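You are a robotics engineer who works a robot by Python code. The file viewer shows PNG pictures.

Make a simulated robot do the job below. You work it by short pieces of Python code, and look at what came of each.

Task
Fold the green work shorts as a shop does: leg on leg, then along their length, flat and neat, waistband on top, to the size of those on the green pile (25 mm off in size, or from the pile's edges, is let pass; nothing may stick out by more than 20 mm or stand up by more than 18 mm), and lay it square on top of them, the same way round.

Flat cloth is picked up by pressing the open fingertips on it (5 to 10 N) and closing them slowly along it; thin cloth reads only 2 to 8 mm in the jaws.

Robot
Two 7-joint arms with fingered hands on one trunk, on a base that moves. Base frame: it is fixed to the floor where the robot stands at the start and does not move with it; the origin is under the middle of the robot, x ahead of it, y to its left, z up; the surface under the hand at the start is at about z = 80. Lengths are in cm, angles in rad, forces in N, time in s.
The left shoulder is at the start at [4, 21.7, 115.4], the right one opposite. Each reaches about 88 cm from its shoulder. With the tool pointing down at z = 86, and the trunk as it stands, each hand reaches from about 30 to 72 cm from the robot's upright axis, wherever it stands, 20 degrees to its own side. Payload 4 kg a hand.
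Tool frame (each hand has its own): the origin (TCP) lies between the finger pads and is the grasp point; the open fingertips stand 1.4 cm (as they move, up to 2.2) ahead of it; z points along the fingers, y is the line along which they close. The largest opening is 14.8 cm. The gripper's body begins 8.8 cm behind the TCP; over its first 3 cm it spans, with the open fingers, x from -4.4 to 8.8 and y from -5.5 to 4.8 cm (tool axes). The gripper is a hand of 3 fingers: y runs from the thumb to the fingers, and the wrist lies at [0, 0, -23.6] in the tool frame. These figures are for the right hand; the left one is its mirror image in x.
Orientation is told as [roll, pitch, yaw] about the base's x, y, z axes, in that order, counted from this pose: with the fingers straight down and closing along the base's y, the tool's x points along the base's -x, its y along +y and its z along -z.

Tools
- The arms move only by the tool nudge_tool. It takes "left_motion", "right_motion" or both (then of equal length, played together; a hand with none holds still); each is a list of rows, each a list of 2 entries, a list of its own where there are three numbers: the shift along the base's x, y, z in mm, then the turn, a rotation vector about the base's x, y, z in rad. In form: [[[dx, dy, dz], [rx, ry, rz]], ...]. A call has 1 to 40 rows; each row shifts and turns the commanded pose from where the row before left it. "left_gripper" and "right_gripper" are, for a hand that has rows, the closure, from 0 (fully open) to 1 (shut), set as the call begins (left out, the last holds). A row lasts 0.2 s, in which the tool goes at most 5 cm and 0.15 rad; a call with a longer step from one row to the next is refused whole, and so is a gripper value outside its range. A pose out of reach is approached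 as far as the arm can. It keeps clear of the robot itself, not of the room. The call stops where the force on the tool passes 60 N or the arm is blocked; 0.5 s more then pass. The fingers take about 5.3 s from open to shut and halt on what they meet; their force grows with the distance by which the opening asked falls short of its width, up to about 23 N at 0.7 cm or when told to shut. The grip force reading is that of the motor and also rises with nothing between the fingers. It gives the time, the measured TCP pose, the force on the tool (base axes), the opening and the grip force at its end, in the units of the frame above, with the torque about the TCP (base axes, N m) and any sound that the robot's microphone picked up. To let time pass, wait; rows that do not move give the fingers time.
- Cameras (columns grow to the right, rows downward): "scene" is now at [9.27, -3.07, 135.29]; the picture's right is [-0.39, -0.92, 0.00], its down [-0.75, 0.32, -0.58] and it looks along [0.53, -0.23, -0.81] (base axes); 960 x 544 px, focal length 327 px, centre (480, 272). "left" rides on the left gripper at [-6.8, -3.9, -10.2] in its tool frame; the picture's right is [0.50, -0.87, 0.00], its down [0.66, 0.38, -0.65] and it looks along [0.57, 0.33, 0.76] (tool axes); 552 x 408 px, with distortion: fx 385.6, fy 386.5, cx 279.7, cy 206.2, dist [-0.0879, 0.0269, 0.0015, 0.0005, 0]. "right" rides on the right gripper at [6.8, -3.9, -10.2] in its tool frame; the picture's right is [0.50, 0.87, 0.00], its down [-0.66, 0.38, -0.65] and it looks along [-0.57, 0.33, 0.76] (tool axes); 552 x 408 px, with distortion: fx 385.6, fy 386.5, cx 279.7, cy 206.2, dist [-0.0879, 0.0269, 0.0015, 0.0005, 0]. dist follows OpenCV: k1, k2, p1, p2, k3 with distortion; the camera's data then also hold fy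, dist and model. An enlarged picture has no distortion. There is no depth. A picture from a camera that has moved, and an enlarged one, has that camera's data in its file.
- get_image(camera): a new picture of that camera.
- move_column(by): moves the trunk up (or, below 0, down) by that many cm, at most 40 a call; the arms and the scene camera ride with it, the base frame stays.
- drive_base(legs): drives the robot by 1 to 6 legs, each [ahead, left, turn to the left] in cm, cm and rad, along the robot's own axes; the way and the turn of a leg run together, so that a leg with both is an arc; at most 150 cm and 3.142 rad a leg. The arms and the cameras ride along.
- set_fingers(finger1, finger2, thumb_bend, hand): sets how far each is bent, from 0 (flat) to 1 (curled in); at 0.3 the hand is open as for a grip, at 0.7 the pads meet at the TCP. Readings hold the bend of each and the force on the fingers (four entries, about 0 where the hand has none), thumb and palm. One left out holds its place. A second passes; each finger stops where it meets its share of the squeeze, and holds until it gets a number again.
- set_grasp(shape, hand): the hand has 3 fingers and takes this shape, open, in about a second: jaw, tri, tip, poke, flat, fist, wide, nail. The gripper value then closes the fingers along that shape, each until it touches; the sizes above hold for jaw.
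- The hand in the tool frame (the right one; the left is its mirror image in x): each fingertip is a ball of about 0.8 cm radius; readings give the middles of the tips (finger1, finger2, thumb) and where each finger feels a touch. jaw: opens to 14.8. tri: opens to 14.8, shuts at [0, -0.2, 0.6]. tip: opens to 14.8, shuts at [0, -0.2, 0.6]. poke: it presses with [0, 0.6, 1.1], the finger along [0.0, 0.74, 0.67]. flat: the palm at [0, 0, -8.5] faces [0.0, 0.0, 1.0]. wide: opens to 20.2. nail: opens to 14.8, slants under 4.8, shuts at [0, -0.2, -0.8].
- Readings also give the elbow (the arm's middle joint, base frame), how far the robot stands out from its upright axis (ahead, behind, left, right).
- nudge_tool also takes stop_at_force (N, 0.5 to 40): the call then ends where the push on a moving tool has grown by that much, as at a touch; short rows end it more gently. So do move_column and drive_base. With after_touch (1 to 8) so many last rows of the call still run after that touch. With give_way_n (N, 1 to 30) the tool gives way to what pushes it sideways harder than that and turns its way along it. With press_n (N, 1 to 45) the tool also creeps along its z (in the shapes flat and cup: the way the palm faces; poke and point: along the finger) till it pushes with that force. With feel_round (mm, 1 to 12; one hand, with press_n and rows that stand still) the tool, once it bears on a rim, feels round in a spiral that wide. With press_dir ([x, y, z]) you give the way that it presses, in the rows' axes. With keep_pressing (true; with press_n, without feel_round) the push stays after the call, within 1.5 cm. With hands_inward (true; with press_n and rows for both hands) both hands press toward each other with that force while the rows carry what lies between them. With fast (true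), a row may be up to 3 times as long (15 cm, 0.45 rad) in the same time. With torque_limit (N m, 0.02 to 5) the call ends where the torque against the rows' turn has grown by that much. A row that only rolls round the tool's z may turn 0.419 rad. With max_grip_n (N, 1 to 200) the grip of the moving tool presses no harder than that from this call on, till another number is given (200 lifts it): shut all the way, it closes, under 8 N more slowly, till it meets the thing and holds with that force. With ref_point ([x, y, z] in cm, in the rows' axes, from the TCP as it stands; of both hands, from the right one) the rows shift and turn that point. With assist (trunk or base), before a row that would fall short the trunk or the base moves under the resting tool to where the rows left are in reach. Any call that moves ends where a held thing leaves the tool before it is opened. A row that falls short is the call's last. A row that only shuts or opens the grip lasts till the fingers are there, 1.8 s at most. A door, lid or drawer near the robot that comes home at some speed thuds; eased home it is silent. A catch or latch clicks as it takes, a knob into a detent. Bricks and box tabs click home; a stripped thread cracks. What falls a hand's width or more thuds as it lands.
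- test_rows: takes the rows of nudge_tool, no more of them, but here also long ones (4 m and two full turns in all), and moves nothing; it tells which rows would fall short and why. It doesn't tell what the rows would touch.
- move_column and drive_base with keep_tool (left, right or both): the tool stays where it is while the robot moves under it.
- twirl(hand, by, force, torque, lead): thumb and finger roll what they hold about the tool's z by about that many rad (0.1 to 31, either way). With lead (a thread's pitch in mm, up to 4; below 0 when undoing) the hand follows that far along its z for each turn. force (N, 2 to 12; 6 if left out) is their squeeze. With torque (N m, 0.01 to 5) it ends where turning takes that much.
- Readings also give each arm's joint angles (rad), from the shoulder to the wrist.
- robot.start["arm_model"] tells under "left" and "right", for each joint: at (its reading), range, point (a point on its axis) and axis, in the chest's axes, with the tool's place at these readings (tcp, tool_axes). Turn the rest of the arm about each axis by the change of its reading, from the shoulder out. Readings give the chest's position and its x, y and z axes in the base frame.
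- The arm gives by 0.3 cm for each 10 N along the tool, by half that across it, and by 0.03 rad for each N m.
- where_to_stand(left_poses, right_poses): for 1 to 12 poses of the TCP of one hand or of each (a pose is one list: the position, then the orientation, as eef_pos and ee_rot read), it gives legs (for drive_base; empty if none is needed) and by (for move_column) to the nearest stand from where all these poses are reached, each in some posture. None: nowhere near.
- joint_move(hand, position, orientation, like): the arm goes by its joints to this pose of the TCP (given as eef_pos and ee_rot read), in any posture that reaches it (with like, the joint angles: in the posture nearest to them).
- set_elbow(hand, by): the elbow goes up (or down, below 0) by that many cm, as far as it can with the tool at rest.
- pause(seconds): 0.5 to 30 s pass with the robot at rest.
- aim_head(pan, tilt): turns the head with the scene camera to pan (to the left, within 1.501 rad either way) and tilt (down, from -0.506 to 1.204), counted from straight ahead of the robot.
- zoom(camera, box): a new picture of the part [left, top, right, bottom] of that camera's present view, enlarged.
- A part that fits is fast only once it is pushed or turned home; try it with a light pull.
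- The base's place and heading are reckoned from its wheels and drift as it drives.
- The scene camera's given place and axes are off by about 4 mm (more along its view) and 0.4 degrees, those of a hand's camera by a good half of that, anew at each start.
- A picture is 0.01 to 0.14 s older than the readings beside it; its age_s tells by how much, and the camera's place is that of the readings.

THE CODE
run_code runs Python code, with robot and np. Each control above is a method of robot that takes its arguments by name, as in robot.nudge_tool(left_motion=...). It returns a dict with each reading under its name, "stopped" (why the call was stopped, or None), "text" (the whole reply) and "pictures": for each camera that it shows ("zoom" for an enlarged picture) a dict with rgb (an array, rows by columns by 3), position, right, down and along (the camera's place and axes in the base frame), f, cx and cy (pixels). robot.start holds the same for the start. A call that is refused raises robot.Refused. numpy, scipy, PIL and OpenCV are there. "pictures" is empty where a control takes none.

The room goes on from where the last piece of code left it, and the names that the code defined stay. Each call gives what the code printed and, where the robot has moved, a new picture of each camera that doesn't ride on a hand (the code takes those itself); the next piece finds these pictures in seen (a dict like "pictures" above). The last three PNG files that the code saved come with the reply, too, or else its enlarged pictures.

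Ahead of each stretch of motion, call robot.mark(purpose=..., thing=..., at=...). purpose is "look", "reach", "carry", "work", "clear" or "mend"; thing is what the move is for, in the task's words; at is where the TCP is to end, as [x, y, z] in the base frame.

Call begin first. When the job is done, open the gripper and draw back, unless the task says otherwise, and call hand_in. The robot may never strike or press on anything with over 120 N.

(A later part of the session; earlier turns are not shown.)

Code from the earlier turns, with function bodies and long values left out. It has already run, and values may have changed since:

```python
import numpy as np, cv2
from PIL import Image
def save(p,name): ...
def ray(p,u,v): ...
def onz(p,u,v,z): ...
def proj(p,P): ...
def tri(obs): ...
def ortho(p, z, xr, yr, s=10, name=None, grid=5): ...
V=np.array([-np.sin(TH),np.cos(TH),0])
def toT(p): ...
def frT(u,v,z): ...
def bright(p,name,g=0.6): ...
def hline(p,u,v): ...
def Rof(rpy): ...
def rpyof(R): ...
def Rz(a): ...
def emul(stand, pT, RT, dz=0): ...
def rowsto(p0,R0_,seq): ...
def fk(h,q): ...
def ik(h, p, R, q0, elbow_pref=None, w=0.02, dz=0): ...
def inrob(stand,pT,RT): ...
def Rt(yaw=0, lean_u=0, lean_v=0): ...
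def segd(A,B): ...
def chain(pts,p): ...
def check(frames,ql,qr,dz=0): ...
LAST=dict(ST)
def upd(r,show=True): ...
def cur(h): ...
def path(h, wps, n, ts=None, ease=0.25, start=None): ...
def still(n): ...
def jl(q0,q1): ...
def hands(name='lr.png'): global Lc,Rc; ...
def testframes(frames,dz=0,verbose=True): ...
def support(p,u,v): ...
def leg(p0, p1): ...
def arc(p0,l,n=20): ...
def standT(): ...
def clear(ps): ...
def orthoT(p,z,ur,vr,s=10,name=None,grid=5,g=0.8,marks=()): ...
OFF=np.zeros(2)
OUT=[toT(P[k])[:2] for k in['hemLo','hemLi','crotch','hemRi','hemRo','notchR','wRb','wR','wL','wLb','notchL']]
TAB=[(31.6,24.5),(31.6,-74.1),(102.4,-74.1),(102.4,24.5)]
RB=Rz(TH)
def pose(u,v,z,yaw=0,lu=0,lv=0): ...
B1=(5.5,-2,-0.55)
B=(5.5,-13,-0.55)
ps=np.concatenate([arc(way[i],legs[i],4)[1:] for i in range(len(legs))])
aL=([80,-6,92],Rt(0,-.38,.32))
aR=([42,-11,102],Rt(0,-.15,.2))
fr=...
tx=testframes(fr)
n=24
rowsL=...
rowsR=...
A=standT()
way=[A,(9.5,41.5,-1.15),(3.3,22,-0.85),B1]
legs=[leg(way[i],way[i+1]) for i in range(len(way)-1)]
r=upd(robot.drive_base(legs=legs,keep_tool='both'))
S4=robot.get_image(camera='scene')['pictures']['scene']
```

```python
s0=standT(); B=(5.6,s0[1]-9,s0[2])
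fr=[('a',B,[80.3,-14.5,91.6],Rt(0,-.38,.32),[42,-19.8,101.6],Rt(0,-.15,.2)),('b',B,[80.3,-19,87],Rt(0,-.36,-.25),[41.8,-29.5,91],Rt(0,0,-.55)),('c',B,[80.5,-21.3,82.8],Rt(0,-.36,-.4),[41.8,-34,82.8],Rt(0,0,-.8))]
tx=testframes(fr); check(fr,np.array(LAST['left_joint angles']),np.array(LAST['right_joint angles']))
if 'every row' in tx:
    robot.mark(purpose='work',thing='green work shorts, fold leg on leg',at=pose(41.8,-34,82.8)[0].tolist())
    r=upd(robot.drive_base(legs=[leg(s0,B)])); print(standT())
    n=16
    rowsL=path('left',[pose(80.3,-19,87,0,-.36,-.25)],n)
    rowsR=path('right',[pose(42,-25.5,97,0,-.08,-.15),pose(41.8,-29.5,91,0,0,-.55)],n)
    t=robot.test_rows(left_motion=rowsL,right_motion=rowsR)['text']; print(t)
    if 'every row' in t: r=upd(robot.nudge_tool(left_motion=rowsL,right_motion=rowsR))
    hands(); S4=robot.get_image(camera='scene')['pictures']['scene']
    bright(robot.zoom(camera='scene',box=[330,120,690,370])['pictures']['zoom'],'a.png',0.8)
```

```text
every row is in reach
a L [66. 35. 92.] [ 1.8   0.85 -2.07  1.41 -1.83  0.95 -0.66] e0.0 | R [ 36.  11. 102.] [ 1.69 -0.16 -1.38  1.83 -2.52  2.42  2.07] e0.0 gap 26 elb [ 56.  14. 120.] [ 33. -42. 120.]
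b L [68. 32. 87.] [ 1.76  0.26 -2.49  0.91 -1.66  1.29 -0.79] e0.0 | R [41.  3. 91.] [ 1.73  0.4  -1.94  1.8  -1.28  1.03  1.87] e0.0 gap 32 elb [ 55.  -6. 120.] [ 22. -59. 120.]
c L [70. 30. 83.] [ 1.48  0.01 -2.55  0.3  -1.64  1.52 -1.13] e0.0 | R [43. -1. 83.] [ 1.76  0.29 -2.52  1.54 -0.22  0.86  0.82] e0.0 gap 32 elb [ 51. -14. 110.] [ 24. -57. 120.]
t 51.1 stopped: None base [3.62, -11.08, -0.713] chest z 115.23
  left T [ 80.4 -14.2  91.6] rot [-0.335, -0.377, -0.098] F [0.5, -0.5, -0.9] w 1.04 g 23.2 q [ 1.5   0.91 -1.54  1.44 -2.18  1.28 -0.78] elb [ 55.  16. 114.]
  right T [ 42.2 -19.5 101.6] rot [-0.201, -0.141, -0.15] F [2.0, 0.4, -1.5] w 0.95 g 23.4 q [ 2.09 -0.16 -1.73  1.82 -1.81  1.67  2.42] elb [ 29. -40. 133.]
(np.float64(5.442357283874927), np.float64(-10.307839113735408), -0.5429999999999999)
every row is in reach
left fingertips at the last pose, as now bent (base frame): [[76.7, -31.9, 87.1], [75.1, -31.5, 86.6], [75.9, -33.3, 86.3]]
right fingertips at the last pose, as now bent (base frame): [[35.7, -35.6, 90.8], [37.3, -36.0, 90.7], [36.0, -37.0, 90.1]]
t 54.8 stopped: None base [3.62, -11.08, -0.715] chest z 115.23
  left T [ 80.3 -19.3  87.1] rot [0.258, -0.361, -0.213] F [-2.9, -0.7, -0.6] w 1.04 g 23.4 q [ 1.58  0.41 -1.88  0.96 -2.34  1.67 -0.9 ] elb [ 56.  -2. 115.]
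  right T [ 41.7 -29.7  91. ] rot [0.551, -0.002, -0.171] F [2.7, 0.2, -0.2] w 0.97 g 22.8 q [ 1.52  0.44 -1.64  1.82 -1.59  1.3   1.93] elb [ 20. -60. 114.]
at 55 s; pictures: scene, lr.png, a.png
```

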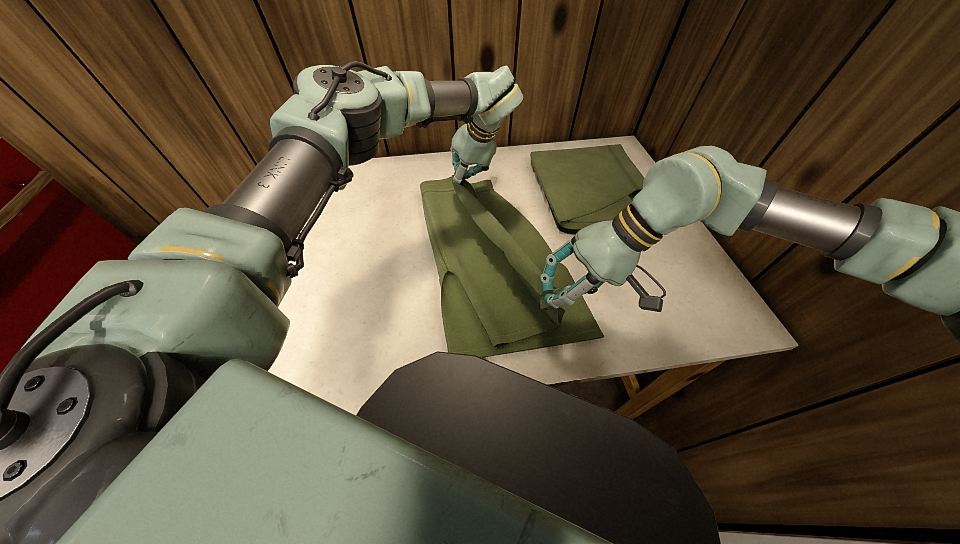

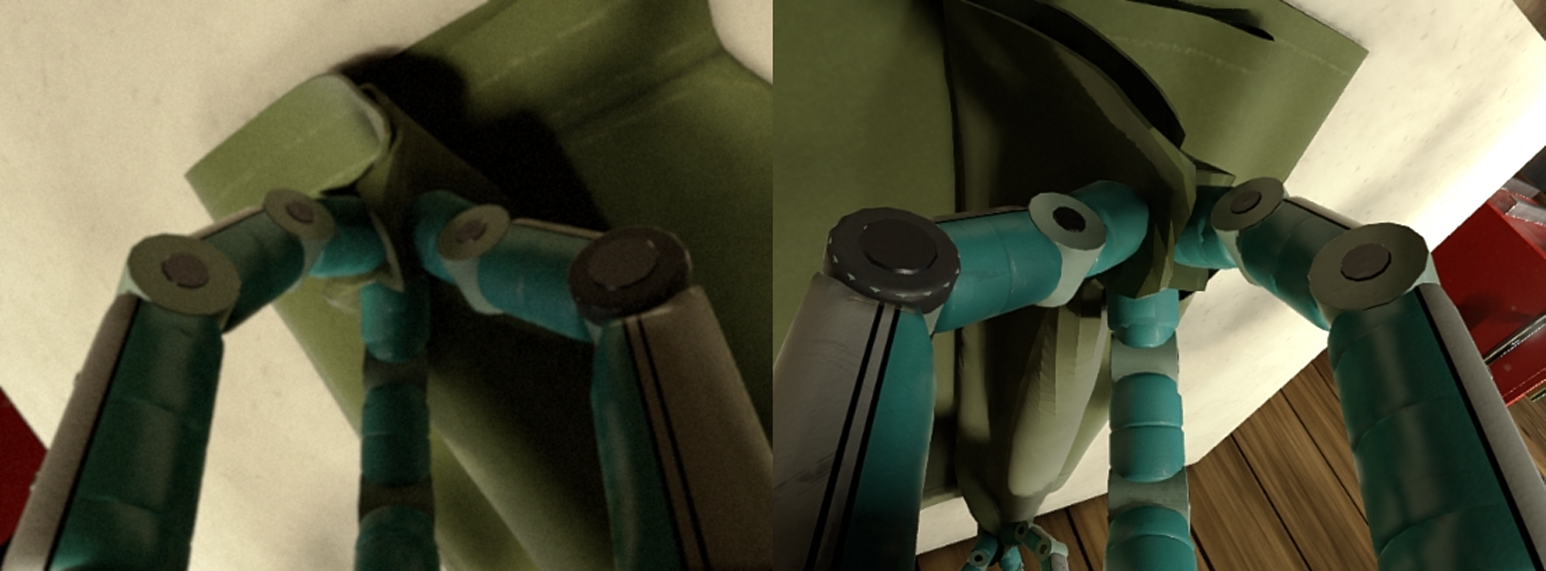

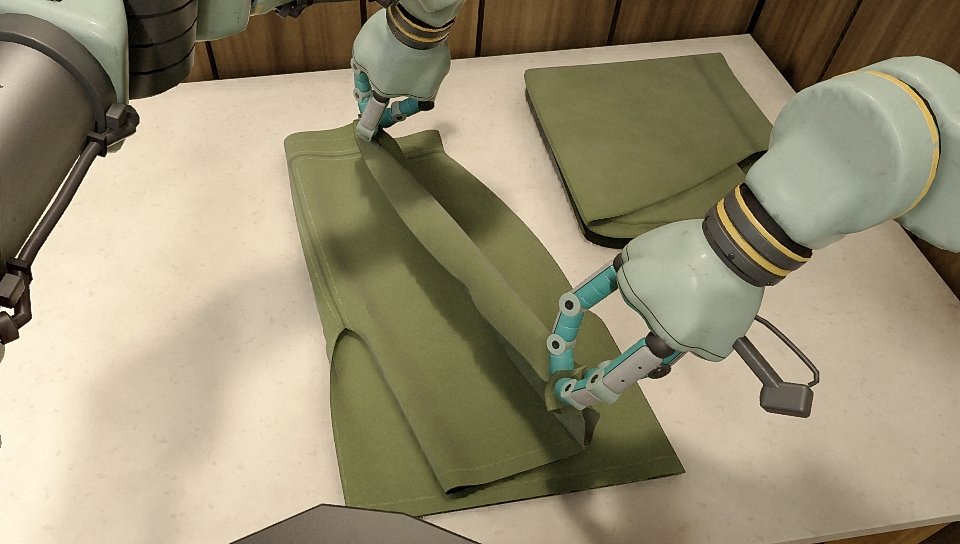

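```python
n=14
rowsL=path('left',[pose(80.1,-15,90,0,-.36,-.15),pose(79.9,-9,91.8,0,-.34,-.05)],n,ts=[.5,1])
rowsR=path('right',[pose(42,-20,100.5,0,-.03,-.45),pose(42,-9,104.3,0,-.08,-.35)],n,ts=[.5,1])
t=robot.test_rows(left_motion=rowsL,right_motion=rowsR)['text']; print(t)
if 'every row' in t:
    robot.mark(purpose='mend',thing='green work shorts, top leg',at=pose(42,-9,104.3)[0].tolist())
    r=upd(robot.nudge_tool(left_motion=rowsL,right_motion=rowsR))
    hands(); S4=robot.get_image(camera='scene')['pictures']['scene']
    Z=robot.zoom(camera='scene',box=[330,170,650,390])['pictures']['zoom']; bright(Z,'a.png',0.7)
    orthoT(Z,80.3,(30,70),(-45,5),18,'o.png')
```

```text
every row is in reach
left fingertips at the last pose, as now bent (base frame): [[78.1, -21.7, 91.7], [76.4, -21.4, 91.1], [77.2, -23.1, 91.2]]
right fingertips at the last pose, as now bent (base frame): [[39.5, -15.3, 103.9], [41.1, -15.8, 104.0], [39.8, -16.8, 103.6]]
t 58.1 stopped: None base [3.62, -11.08, -0.715] chest z 115.23
  left T [79.9 -8.9 91.8] rot [0.058, -0.337, -0.181] F [-0.4, -0.2, -1.0] w 1.04 g 22.6 q [ 1.68  0.82 -1.8   1.38 -2.28  1.6  -0.9 ] elb [ 56.  13. 118.]
  right T [ 42.1  -9.  104.3] rot [0.346, -0.077, -0.185] F [0.8, 0.0, -1.8] w 0.97 g 22.5 q [ 1.88 -0.1  -1.5   1.78 -1.66  1.4   2.51] elb [ 30. -43. 127.]
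at 59 s; pictures: scene, lr.png, a.png, o.png
```

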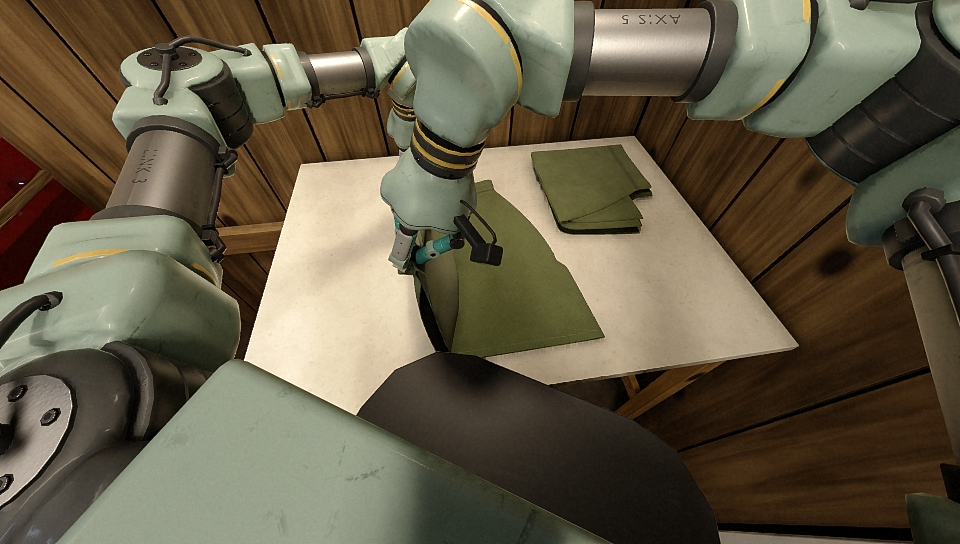

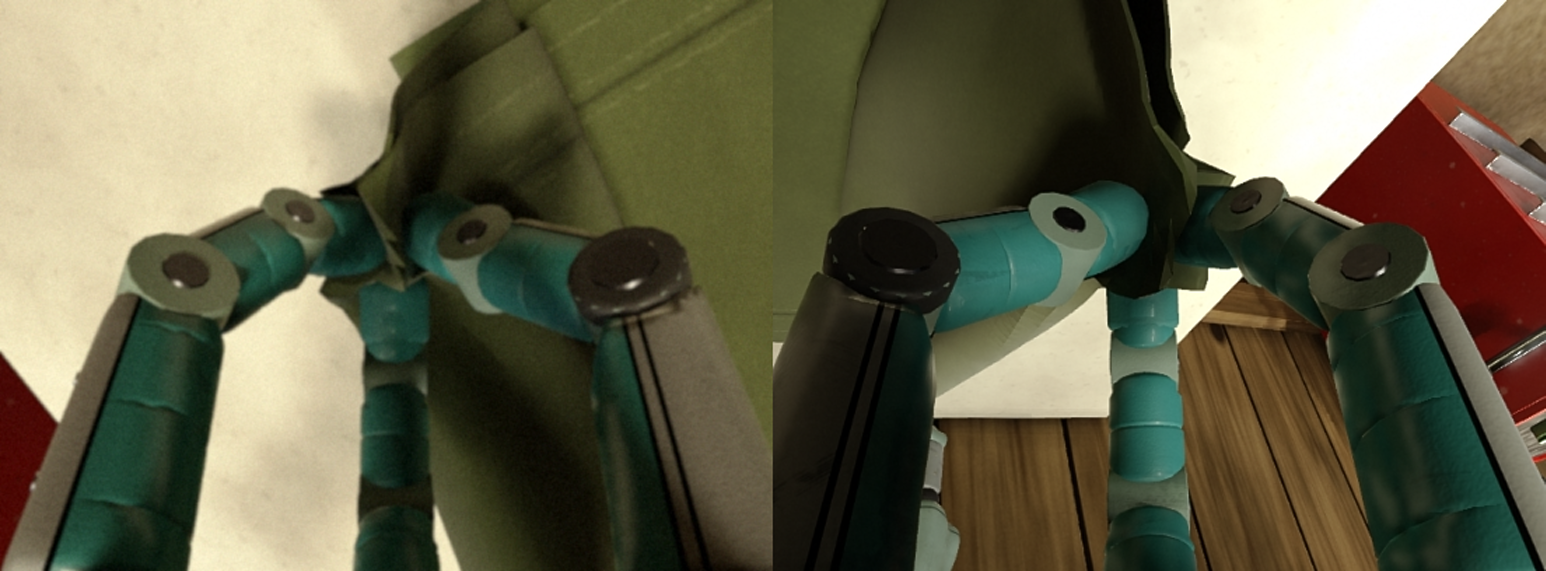

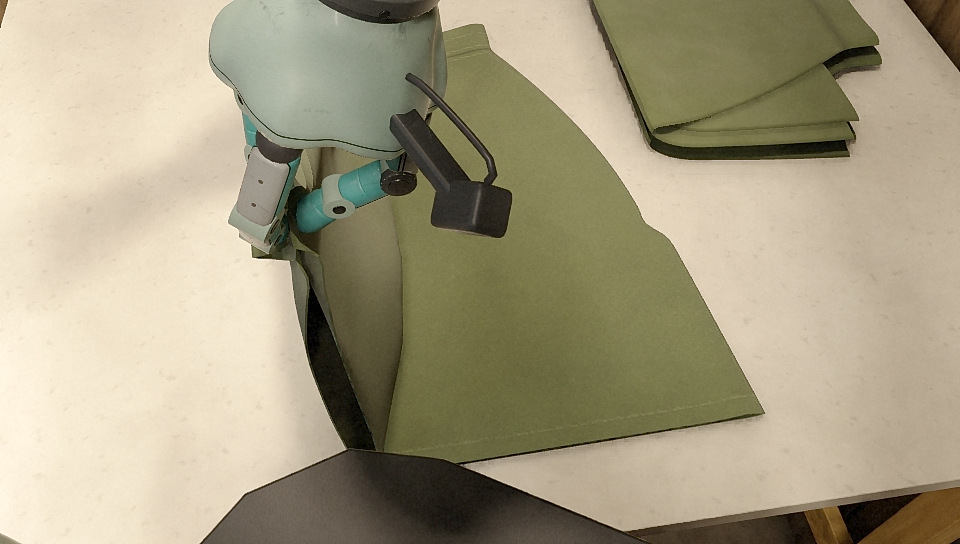

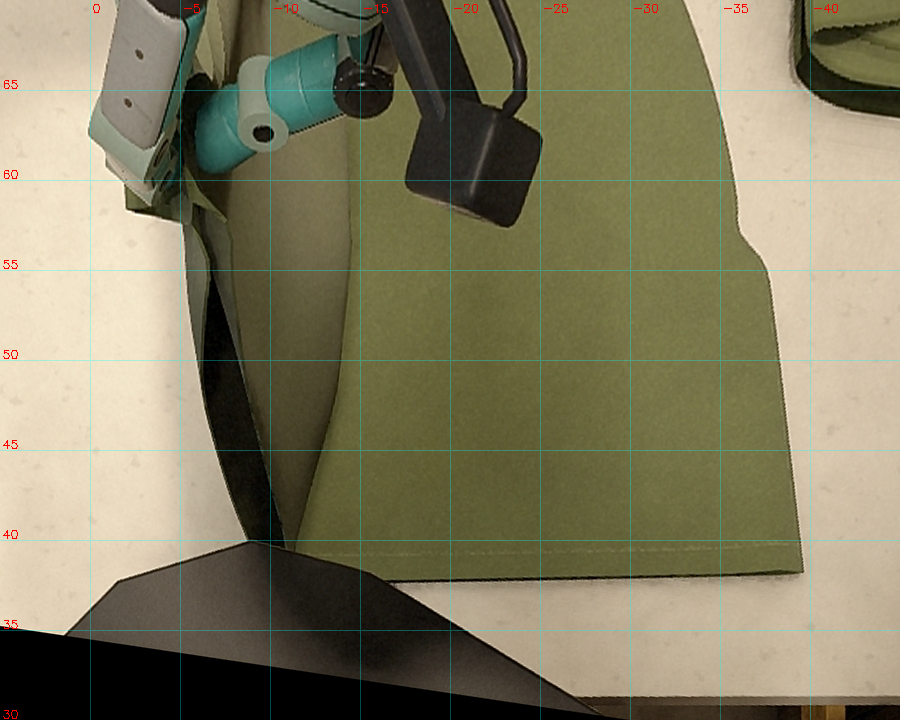

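```python
n=26; ts=[.17,.42,.72,1]
rowsL=path('left',[pose(80,-11,90,0,-.35,-.1),pose(80.2,-13.5,88,0,-.36,-.2),pose(80.4,-17.3,85.4,0,-.36,-.3),pose(80.6,-20.8,83.6,0,-.36,-.36)],n,ts=ts,ease=0.15)
rowsR=path('right',[pose(42,-13,100,0,-.06,-.4),pose(41.9,-18,93.6,0,-.03,-.5),pose(41.7,-25.7,87.2,0,0,-.6),pose(41.6,-33.3,83.5,0,0,-.7)],n,ts=ts,ease=0.15)
t=robot.test_rows(left_motion=rowsL,right_motion=rowsR)['text']; print(t)
if 'every row' in t:
    robot.mark(purpose='work',thing='green work shorts, fold leg on leg',at=pose(41.6,-33.3,83.5)[0].tolist())
    r=upd(robot.nudge_tool(left_motion=rowsL,right_motion=rowsR))
    hands(); S4=robot.get_image(camera='scene')['pictures']['scene']
    Z=robot.zoom(camera='scene',box=[350,140,710,370])['pictures']['zoom']; bright(Z,'a.png',0.7)
    orthoT(Z,80.7,(30,92),(-48,2),14,'o.png')
```

```text
every row is in reach
left fingertips at the last pose, as now bent (base frame): [[76.7, -33.5, 83.7], [75.2, -33.1, 83.1], [76.0, -34.8, 82.8]]
right fingertips at the last pose, as now bent (base frame): [[34.8, -39.1, 83.4], [36.5, -39.5, 83.3], [35.2, -40.4, 82.5]]
t 64.5 stopped: None base [3.62, -11.08, -0.715] chest z 115.23
  left T [ 80.4 -21.   83.6] rot [0.372, -0.349, -0.239] F [-6.9, -1.5, -0.3] w 1.06 g 23.0 q [ 1.5   0.22 -1.93  0.64 -2.32  1.67 -1.02] elb [ 54.  -9. 112.]
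  right T [ 41.6 -33.4  83.6] rot [0.709, -0.005, -0.171] F [5.3, 1.5, 0.3] w 0.97 g 23.0 q [ 1.33  0.53 -1.63  1.65 -1.48  1.24  1.6 ] elb [ 17. -62. 107.]
at 65 s; pictures: scene, lr.png, a.png, o.png
```

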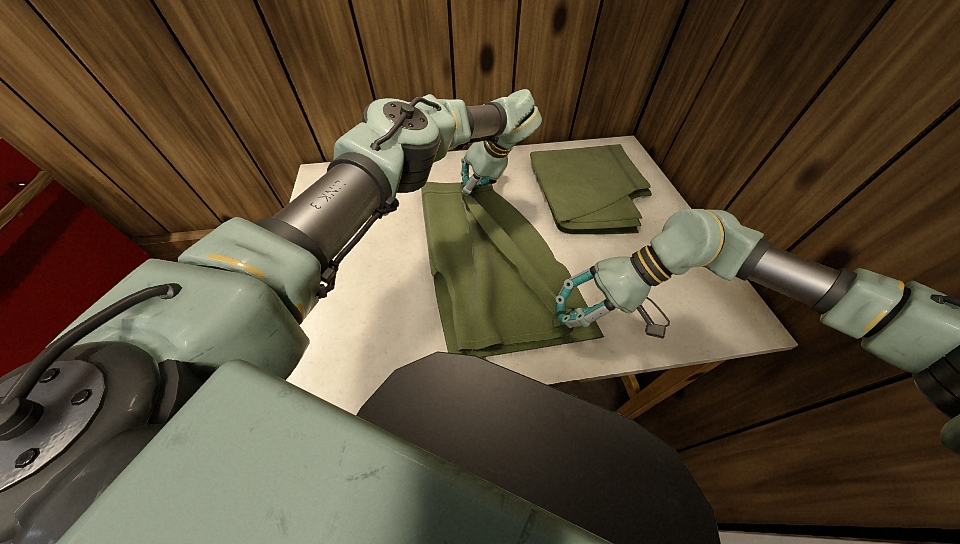

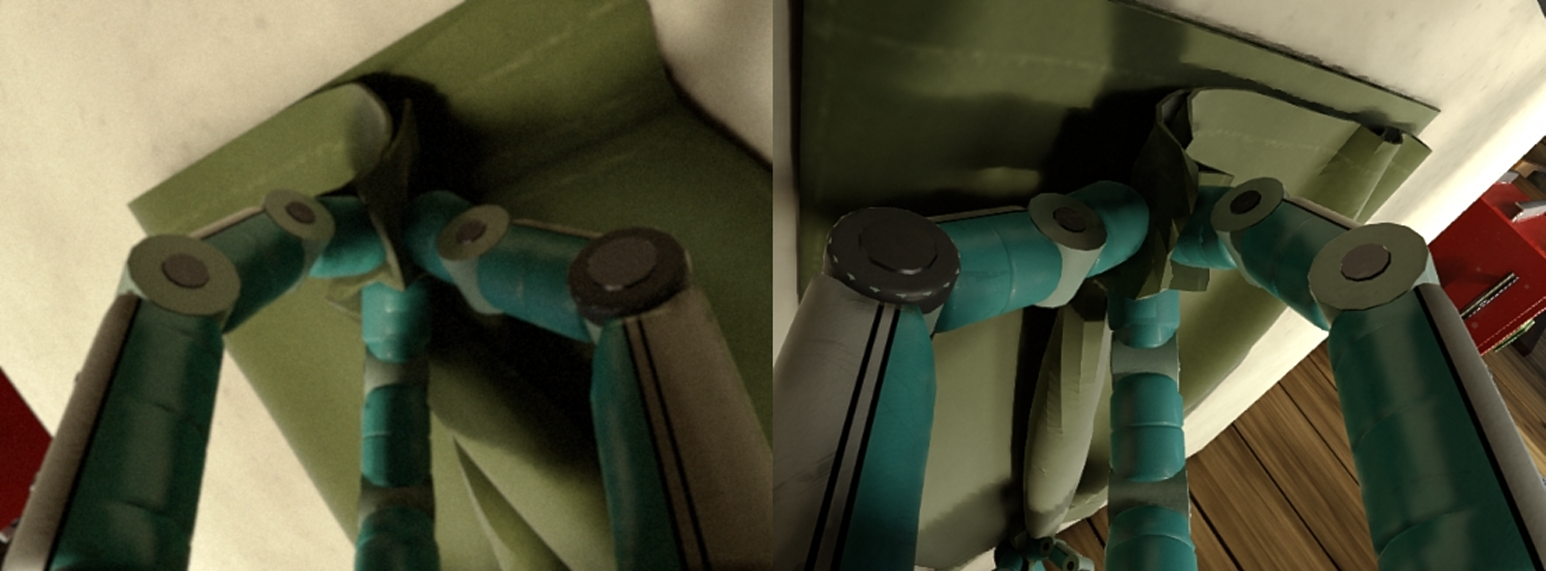

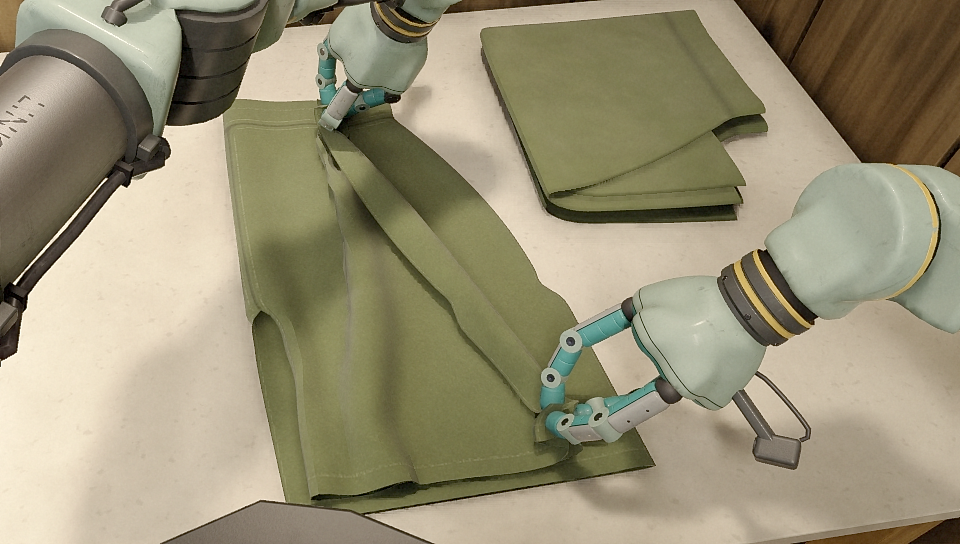

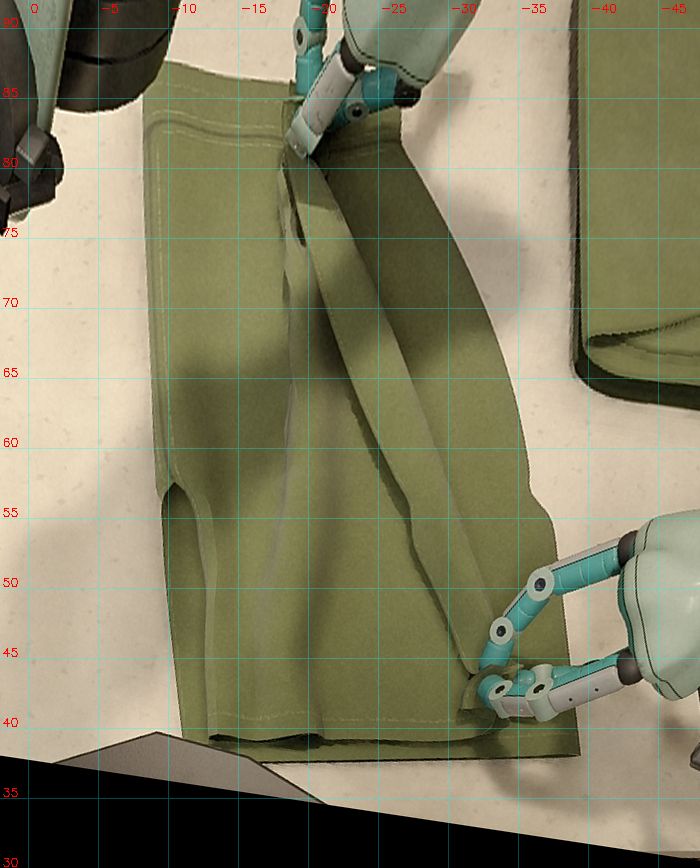

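```python
n=20; ts=[.3,.55,1]
rowsL=path('left',[pose(80.2,-21.4,84.3,0,-.35,-.36),pose(79.3,-24,87.5,0,-.33,-.25),pose(74,-22,98,0,-.2,0)],n,ts=ts,ease=0.1)
rowsR=path('right',[pose(41.8,-34.2,84.8,0,0,-.68),pose(42,-37.8,88,0,0,-.5),pose(44,-39,99,0,0,-.1)],n,ts=ts,ease=0.1)
rowsL=still(2)+rowsL; rowsR=still(2)+rowsR
t=robot.test_rows(left_motion=rowsL,right_motion=rowsR)['text']; print(t)
if 'every row' in t:
    robot.mark(purpose='clear',thing='green work shorts',at=pose(44,-39,99)[0].tolist())
    r=upd(robot.nudge_tool(left_motion=rowsL,right_motion=rowsR,left_gripper=0.6,right_gripper=0.6))
    hands(); S4=robot.get_image(camera='scene')['pictures']['scene']
    Z=robot.zoom(camera='scene',box=[350,140,710,370])['pictures']['zoom']; bright(Z,'a.png',0.7)
    orthoT(Z,80.7,(30,92),(-48,2),14,'o.png')
```

```text
every row is in reach
left fingertips at the last pose, as now bent (base frame): [[70.3, -33.4, 97.7], [68.5, -33.1, 97.4], [69.4, -34.8, 97.5]]
right fingertips at the last pose, as now bent (base frame): [[36.2, -45.2, 98.4], [37.9, -45.7, 98.4], [36.6, -46.8, 98.4]]
t 71.6 stopped: None base [3.62, -11.08, -0.713] chest z 115.23
  left T [ 74.2 -21.7  98. ] rot [0.007, -0.204, -0.169] F [1.0, -0.5, -0.7] w 5.89 g 0.1 q [ 1.78  0.56 -1.76  1.24 -2.14  1.79 -0.91] elb [ 56.   3. 121.]
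  right T [ 44.  -38.9  98.9] rot [0.101, 0.003, -0.171] F [0.0, 0.8, -0.7] w 5.98 g 0.0 q [ 1.88  0.36 -1.78  1.7  -1.71  1.64  1.81] elb [ 21. -58. 126.]
at 72 s; pictures: scene, lr.png, a.png, o.png
```

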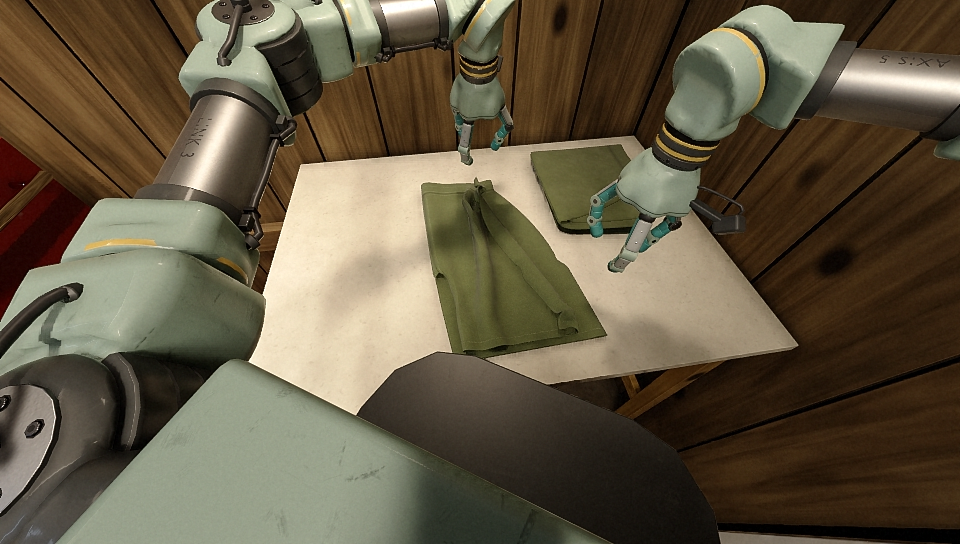

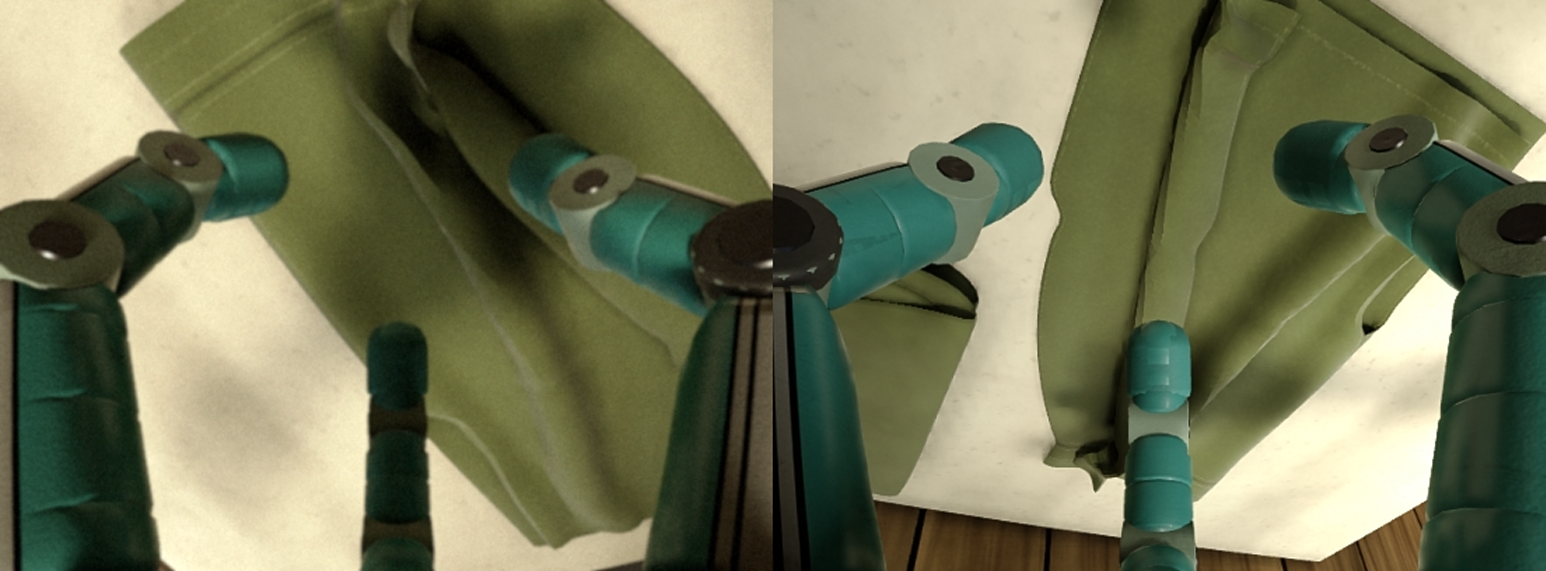

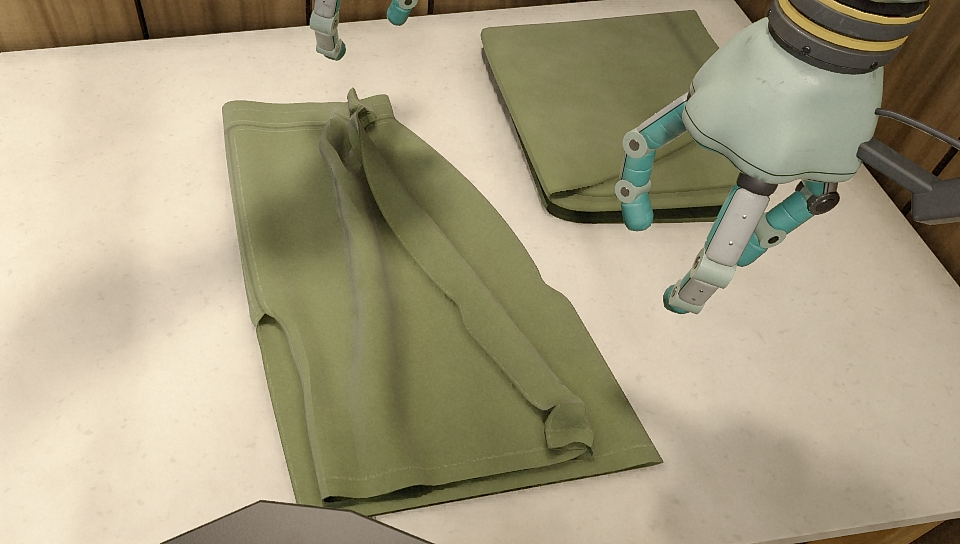

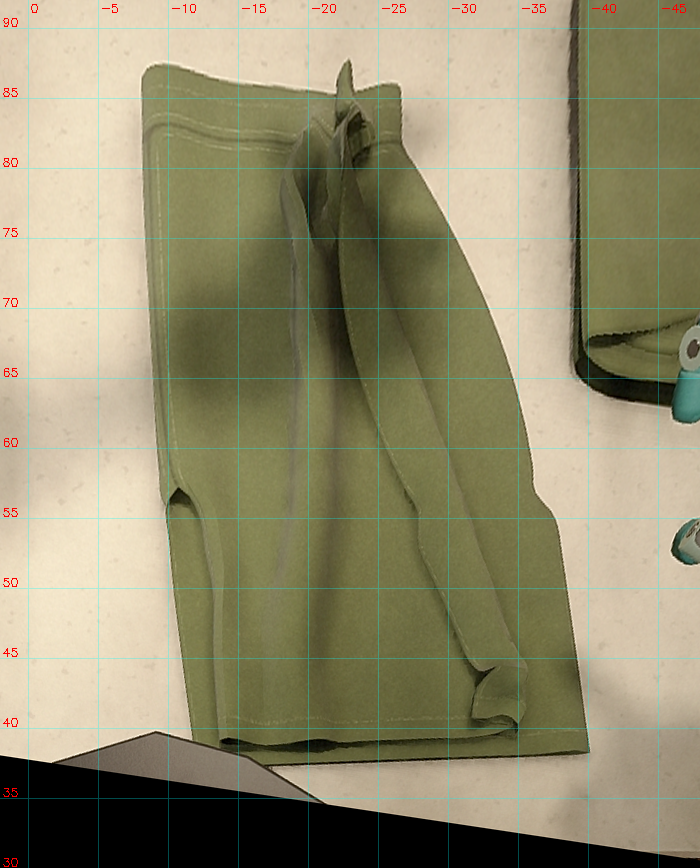

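```python
Za=robot.zoom(camera='scene',box=[420,165,540,245])['pictures']['zoom']; bright(Za,'a.png',0.6)
Zb=robot.zoom(camera='scene',box=[490,265,630,355])['pictures']['zoom']; bright(Zb,'b.png',0.6)
Zc=robot.zoom(camera='right',box=[170,0,470,222])['pictures']['zoom']; Zd=robot.zoom(camera='left',box=[170,0,470,222])['pictures']['zoom']
Image.fromarray(cv2.resize(np.clip((np.hstack([Zd['rgb'],Zc['rgb']])/255.)**0.6*255,0,255).astype(np.uint8),None,fx=1.4,fy=1.4,interpolation=cv2.INTER_CUBIC)).save('c.png')
```

```text
at 72 s; pictures: a.png, b.png, c.png
```

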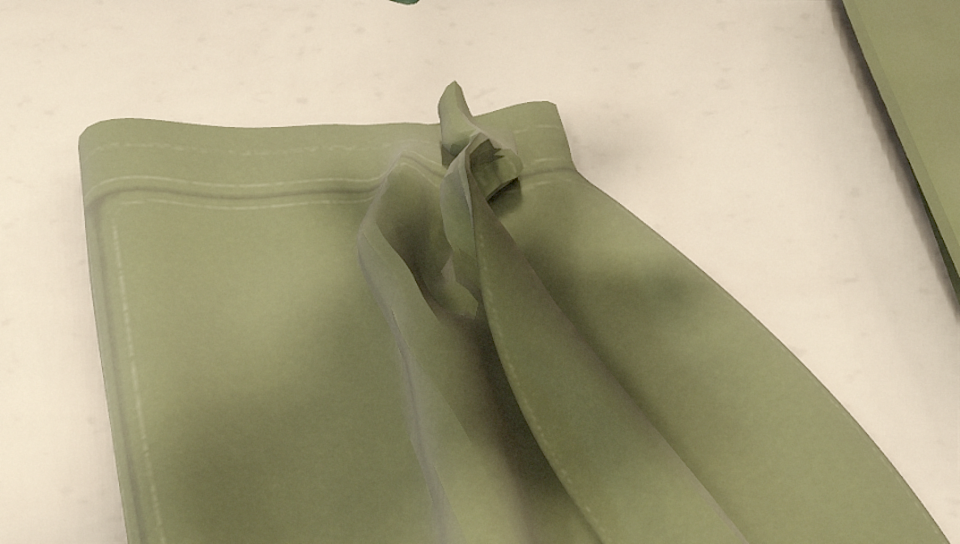

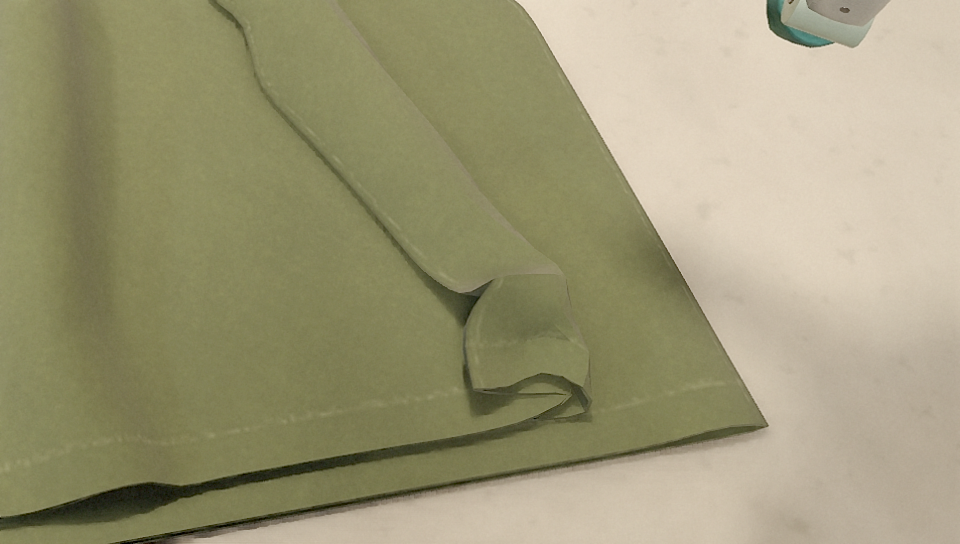

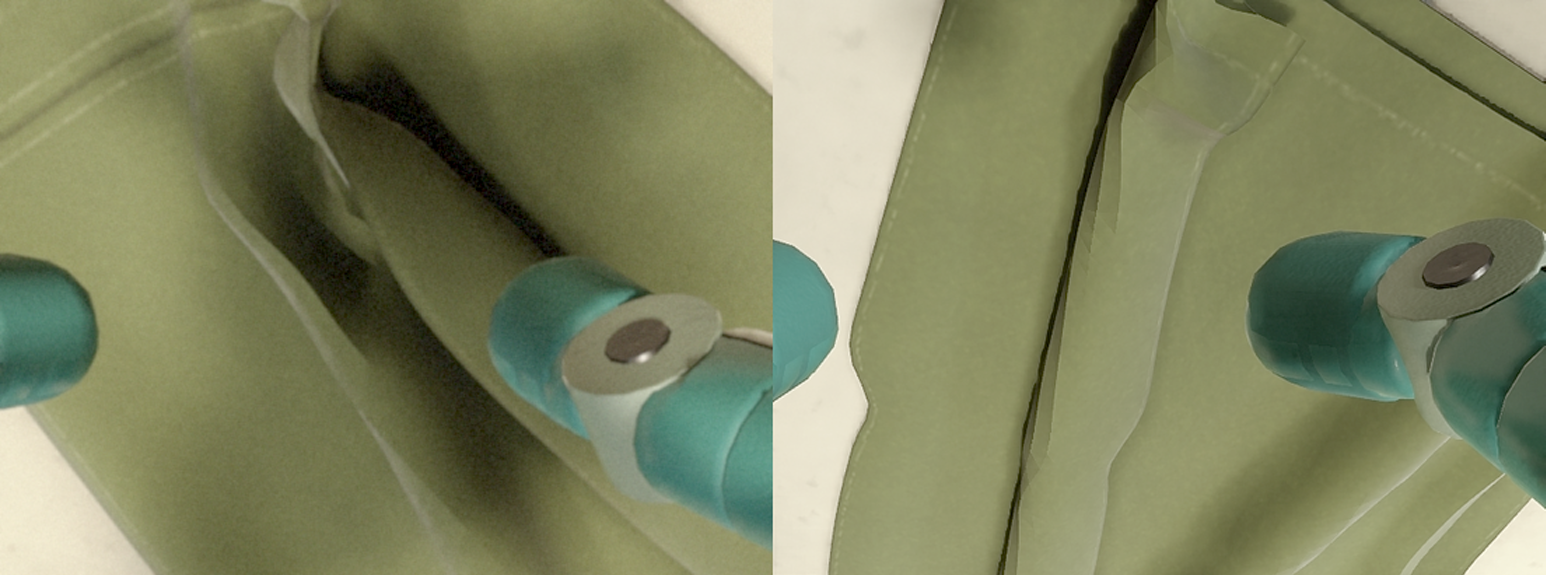

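```python
def tipsT(h):
    p,R=cur(h); return toT(np.array(LAST[h+'_fingertips'])@R.T+p)+[OFF[0],OFF[1],0]
def pose_at(pt,local,yaw=0,lu=0,lv=0):
    # pose that puts the tool point 'local' at the table-frame point pt
    R=Rt(yaw,lu,lv); p=np.array(pt,float)-R@np.array(local,float); return pose(*p,yaw,lu,lv)
robot.mark(purpose='mend',thing='green work shorts, folded-back side edge',at=pose(52,-29,82.3)[0].tolist())
r=upd(robot.set_fingers(finger1=0.38,finger2=0.38,thumb_bend=0.95,hand='right'),False); print(r['right_fingertips'],r['right_bend'])
tr=np.array(r['right_fingertips']); mR=tr[:2].mean(0); tl=np.array(r['left_fingertips']); mL=tl[:2].mean(0)
n=16
pL=pose_at([53,-15,82.6],mL,0.1,0,0.45); pR=pose_at([52,-25.6,82.8],mR,0.25,0,-0.15)
rowsL=path('left',[(pL[0]+[0,1,5],pL[1]),pL],n); rowsR=path('right',[(pR[0]+[0,-1,5],pR[1]),pR],n)
t=robot.test_rows(left_motion=rowsL,right_motion=rowsR)['text']; print(t)
```

```text
[[5.77, 3.43, 0.58], [-5.76, 3.3, 0.6], [-0.03, 2.25, -2.29]] [0.38, 0.38, 0.97]
every row is in reach
left fingertips at the last pose, as now bent (base frame): [[52.9, -23.9, 82.4], [46.4, -23.5, 82.8], [49.3, -28.8, 85.1]]
right fingertips at the last pose, as now bent (base frame): [[41.1, -34.4, 82.6], [52.7, -33.6, 83.0], [46.9, -35.5, 85.5]]
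at 73 s; pictures: scene
```

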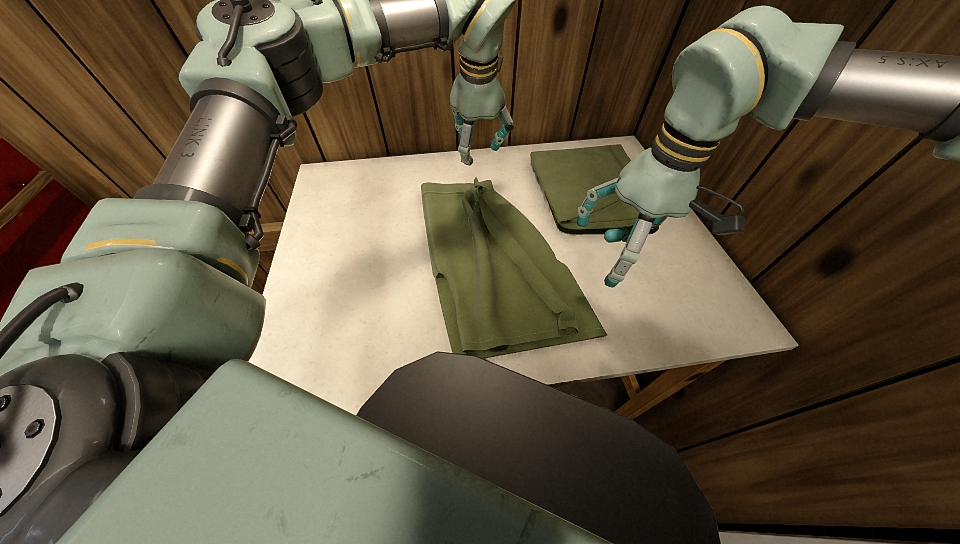

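```python
def pose2(pt,local,yaw=0,lu=0,lv=0):
    # as pose_at, but the leans are about the yawed axes
    R=Rz(yaw)@Rt(0,lu,lv); p=np.array(pt,float)-R@np.array(local,float)
    return (frT(p[0]-OFF[0],p[1]-OFF[1],p[2]),RB@R)
n=16
pL=pose2([53,-15,82.3],mL,0.1,0,0.45); pR=pose2([52,-25.6,82.4],mR,0.25,0,-0.15)
rowsL=path('left',[(pL[0]+[0,1,5],pL[1]),pL],n,ts=[.75,1]); rowsR=path('right',[(pR[0]+[0,-1,5],pR[1]),pR],n,ts=[.75,1])
t=robot.test_rows(left_motion=rowsL,right_motion=rowsR)['text']; print(t)
if 'every row' in t:
    r=upd(robot.nudge_tool(left_motion=rowsL,right_motion=rowsR))
    r=upd(robot.nudge_tool(left_motion=still(7),press_n=12,keep_pressing=True)); print(tipsT('left').round(2),tipsT('right').round(2))
    hands()
    Z=robot.zoom(camera='scene',box=[350,140,710,370])['pictures']['zoom']; bright(Z,'a.png',0.7)
```

```text
every row is in reach
left fingertips at the last pose, as now bent (base frame): [[52.9, -23.9, 82.3], [46.4, -23.5, 82.3], [49.3, -28.8, 84.8]]
right fingertips at the last pose, as now bent (base frame): [[41.1, -34.4, 82.4], [52.7, -33.6, 82.4], [47.0, -35.5, 85.1]]
t 76.9 stopped: None base [3.62, -11.08, -0.713] chest z 115.23
  left T [ 53.  -16.4  83.7] rot [-0.454, 0.002, -0.073] F [2.5, 0.4, -0.4] w 5.89 g 0.0 q [ 1.23  1.06 -1.52  2.22 -2.31  1.22 -0.07] elb [ 52.  22. 109.]
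  right T [ 52.9 -28.9  82.4] rot [0.145, 0.003, 0.082] F [0.3, 0.5, 0.6] w 5.63 g 0.0 q [ 1.55 -0.03 -1.87  1.22 -1.77  1.46  1.55] elb [ 31. -47. 114.]
t 78.9 stopped: None base [3.62, -11.08, -0.715] chest z 115.23
  left T [ 53.2 -17.1  82.5] rot [-0.452, 0.0, -0.073] F [2.4, 2.3, 11.6] w 5.9 g 0.0 q [ 1.2   1.03 -1.52  2.18 -2.33  1.2  -0.06] elb [ 53.  21. 108.]
  right T [ 52.8 -28.8  82.4] rot [0.145, 0.003, 0.082] F [-0.1, 0.5, 0.3] w 5.71 g 0.1 q [ 1.55 -0.03 -1.87  1.22 -1.77  1.46  1.55] elb [ 31. -47. 114.]
[[ 56.3  -15.32  81.18]
 [ 49.87 -16.01  81.2 ]
 [ 53.54 -20.69  83.61]] [[ 46.37 -26.92  82.37]
 [ 57.56 -24.17  82.3 ]
 [ 52.34 -26.97  86.34]]
at 79 s; pictures: scene, lr.png, a.png
```

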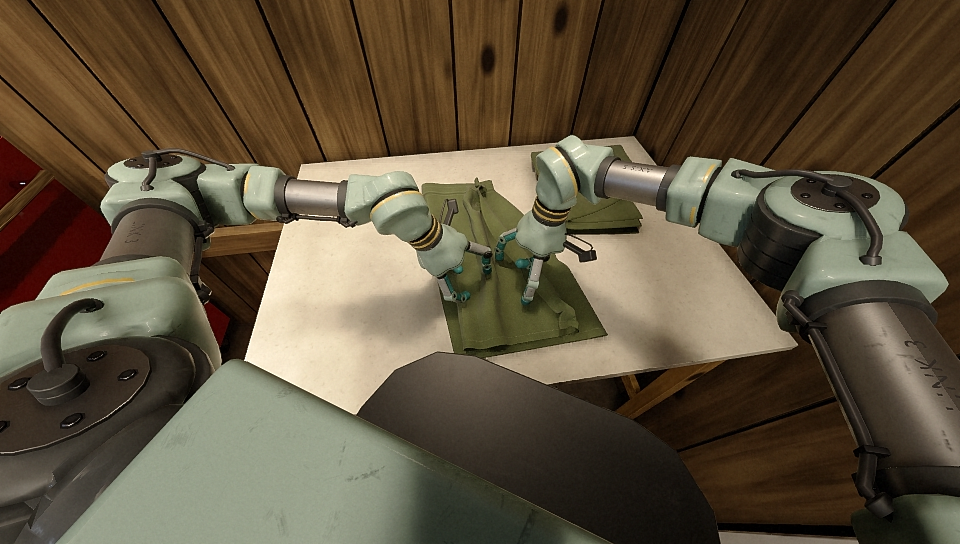

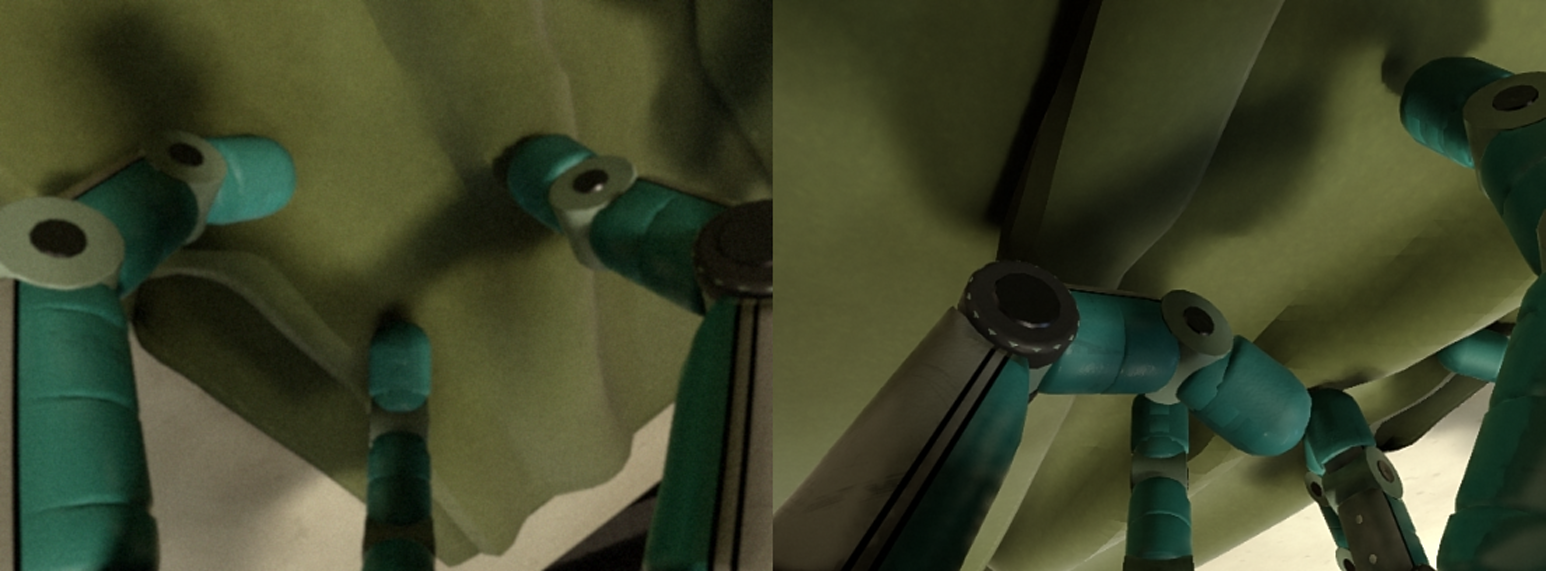

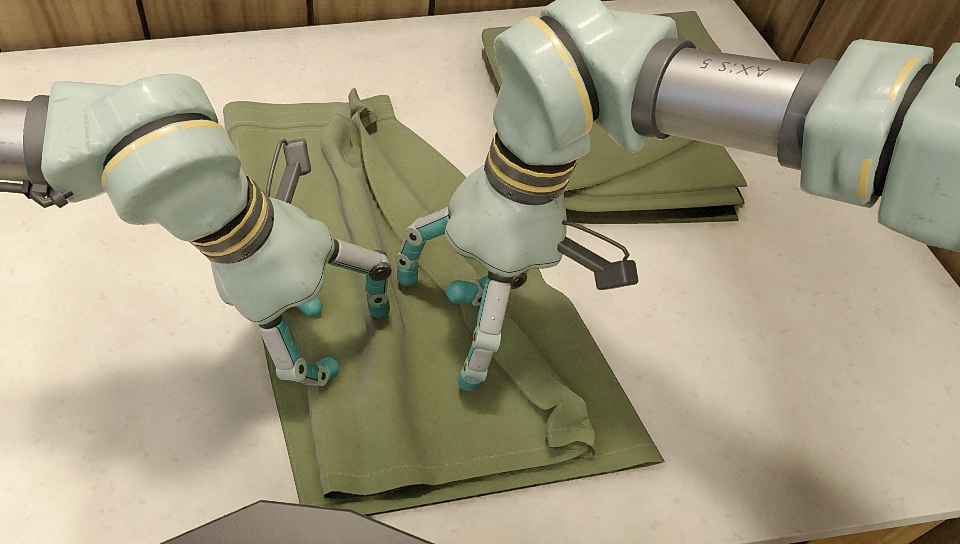

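```python
robot.mark(purpose='mend',thing='green work shorts, folded-back side edge',at=(cur('right')[0]-14*V).tolist())
dn=[[[0,0,-4.5],[0,0,0]]]*2
st=[[(-V*7.2).tolist(),[0,0,0]] for _ in range(19)]
r=upd(robot.nudge_tool(right_motion=dn+still(2)+st,press_n=3,press_dir=[0,0,-1])); print(tipsT('right').round(2))
hands()
Z=robot.zoom(camera='scene',box=[350,140,710,370])['pictures']['zoom']; bright(Z,'a.png',0.7)
orthoT(Z,80.6,(30,92),(-48,2),14,'o.png');
```

```text
t 84.2 stopped: None base [3.62, -11.08, -0.713] chest z 115.23
  left T [ 53.2 -17.2  82.6] rot [-0.454, 0.0, -0.073] F [2.2, 0.5, 13.0] w 5.89 g 0.1 q [ 1.2   1.03 -1.52  2.18 -2.33  1.2  -0.06] elb [ 53.  21. 108.]
  right T [ 52.8 -42.4  81.1] rot [0.15, 0.002, 0.082] F [1.3, 3.7, 2.9] w 5.53 g 0.0 q [ 1.53  0.15 -1.9   1.07 -1.71  1.48  1.21] elb [ 28. -52. 113.]
[[ 46.34 -40.29  81.1 ]
 [ 57.73 -37.24  81.19]
 [ 52.33 -40.46  84.72]]
at 84 s; pictures: scene, lr.png, a.png, o.png
```

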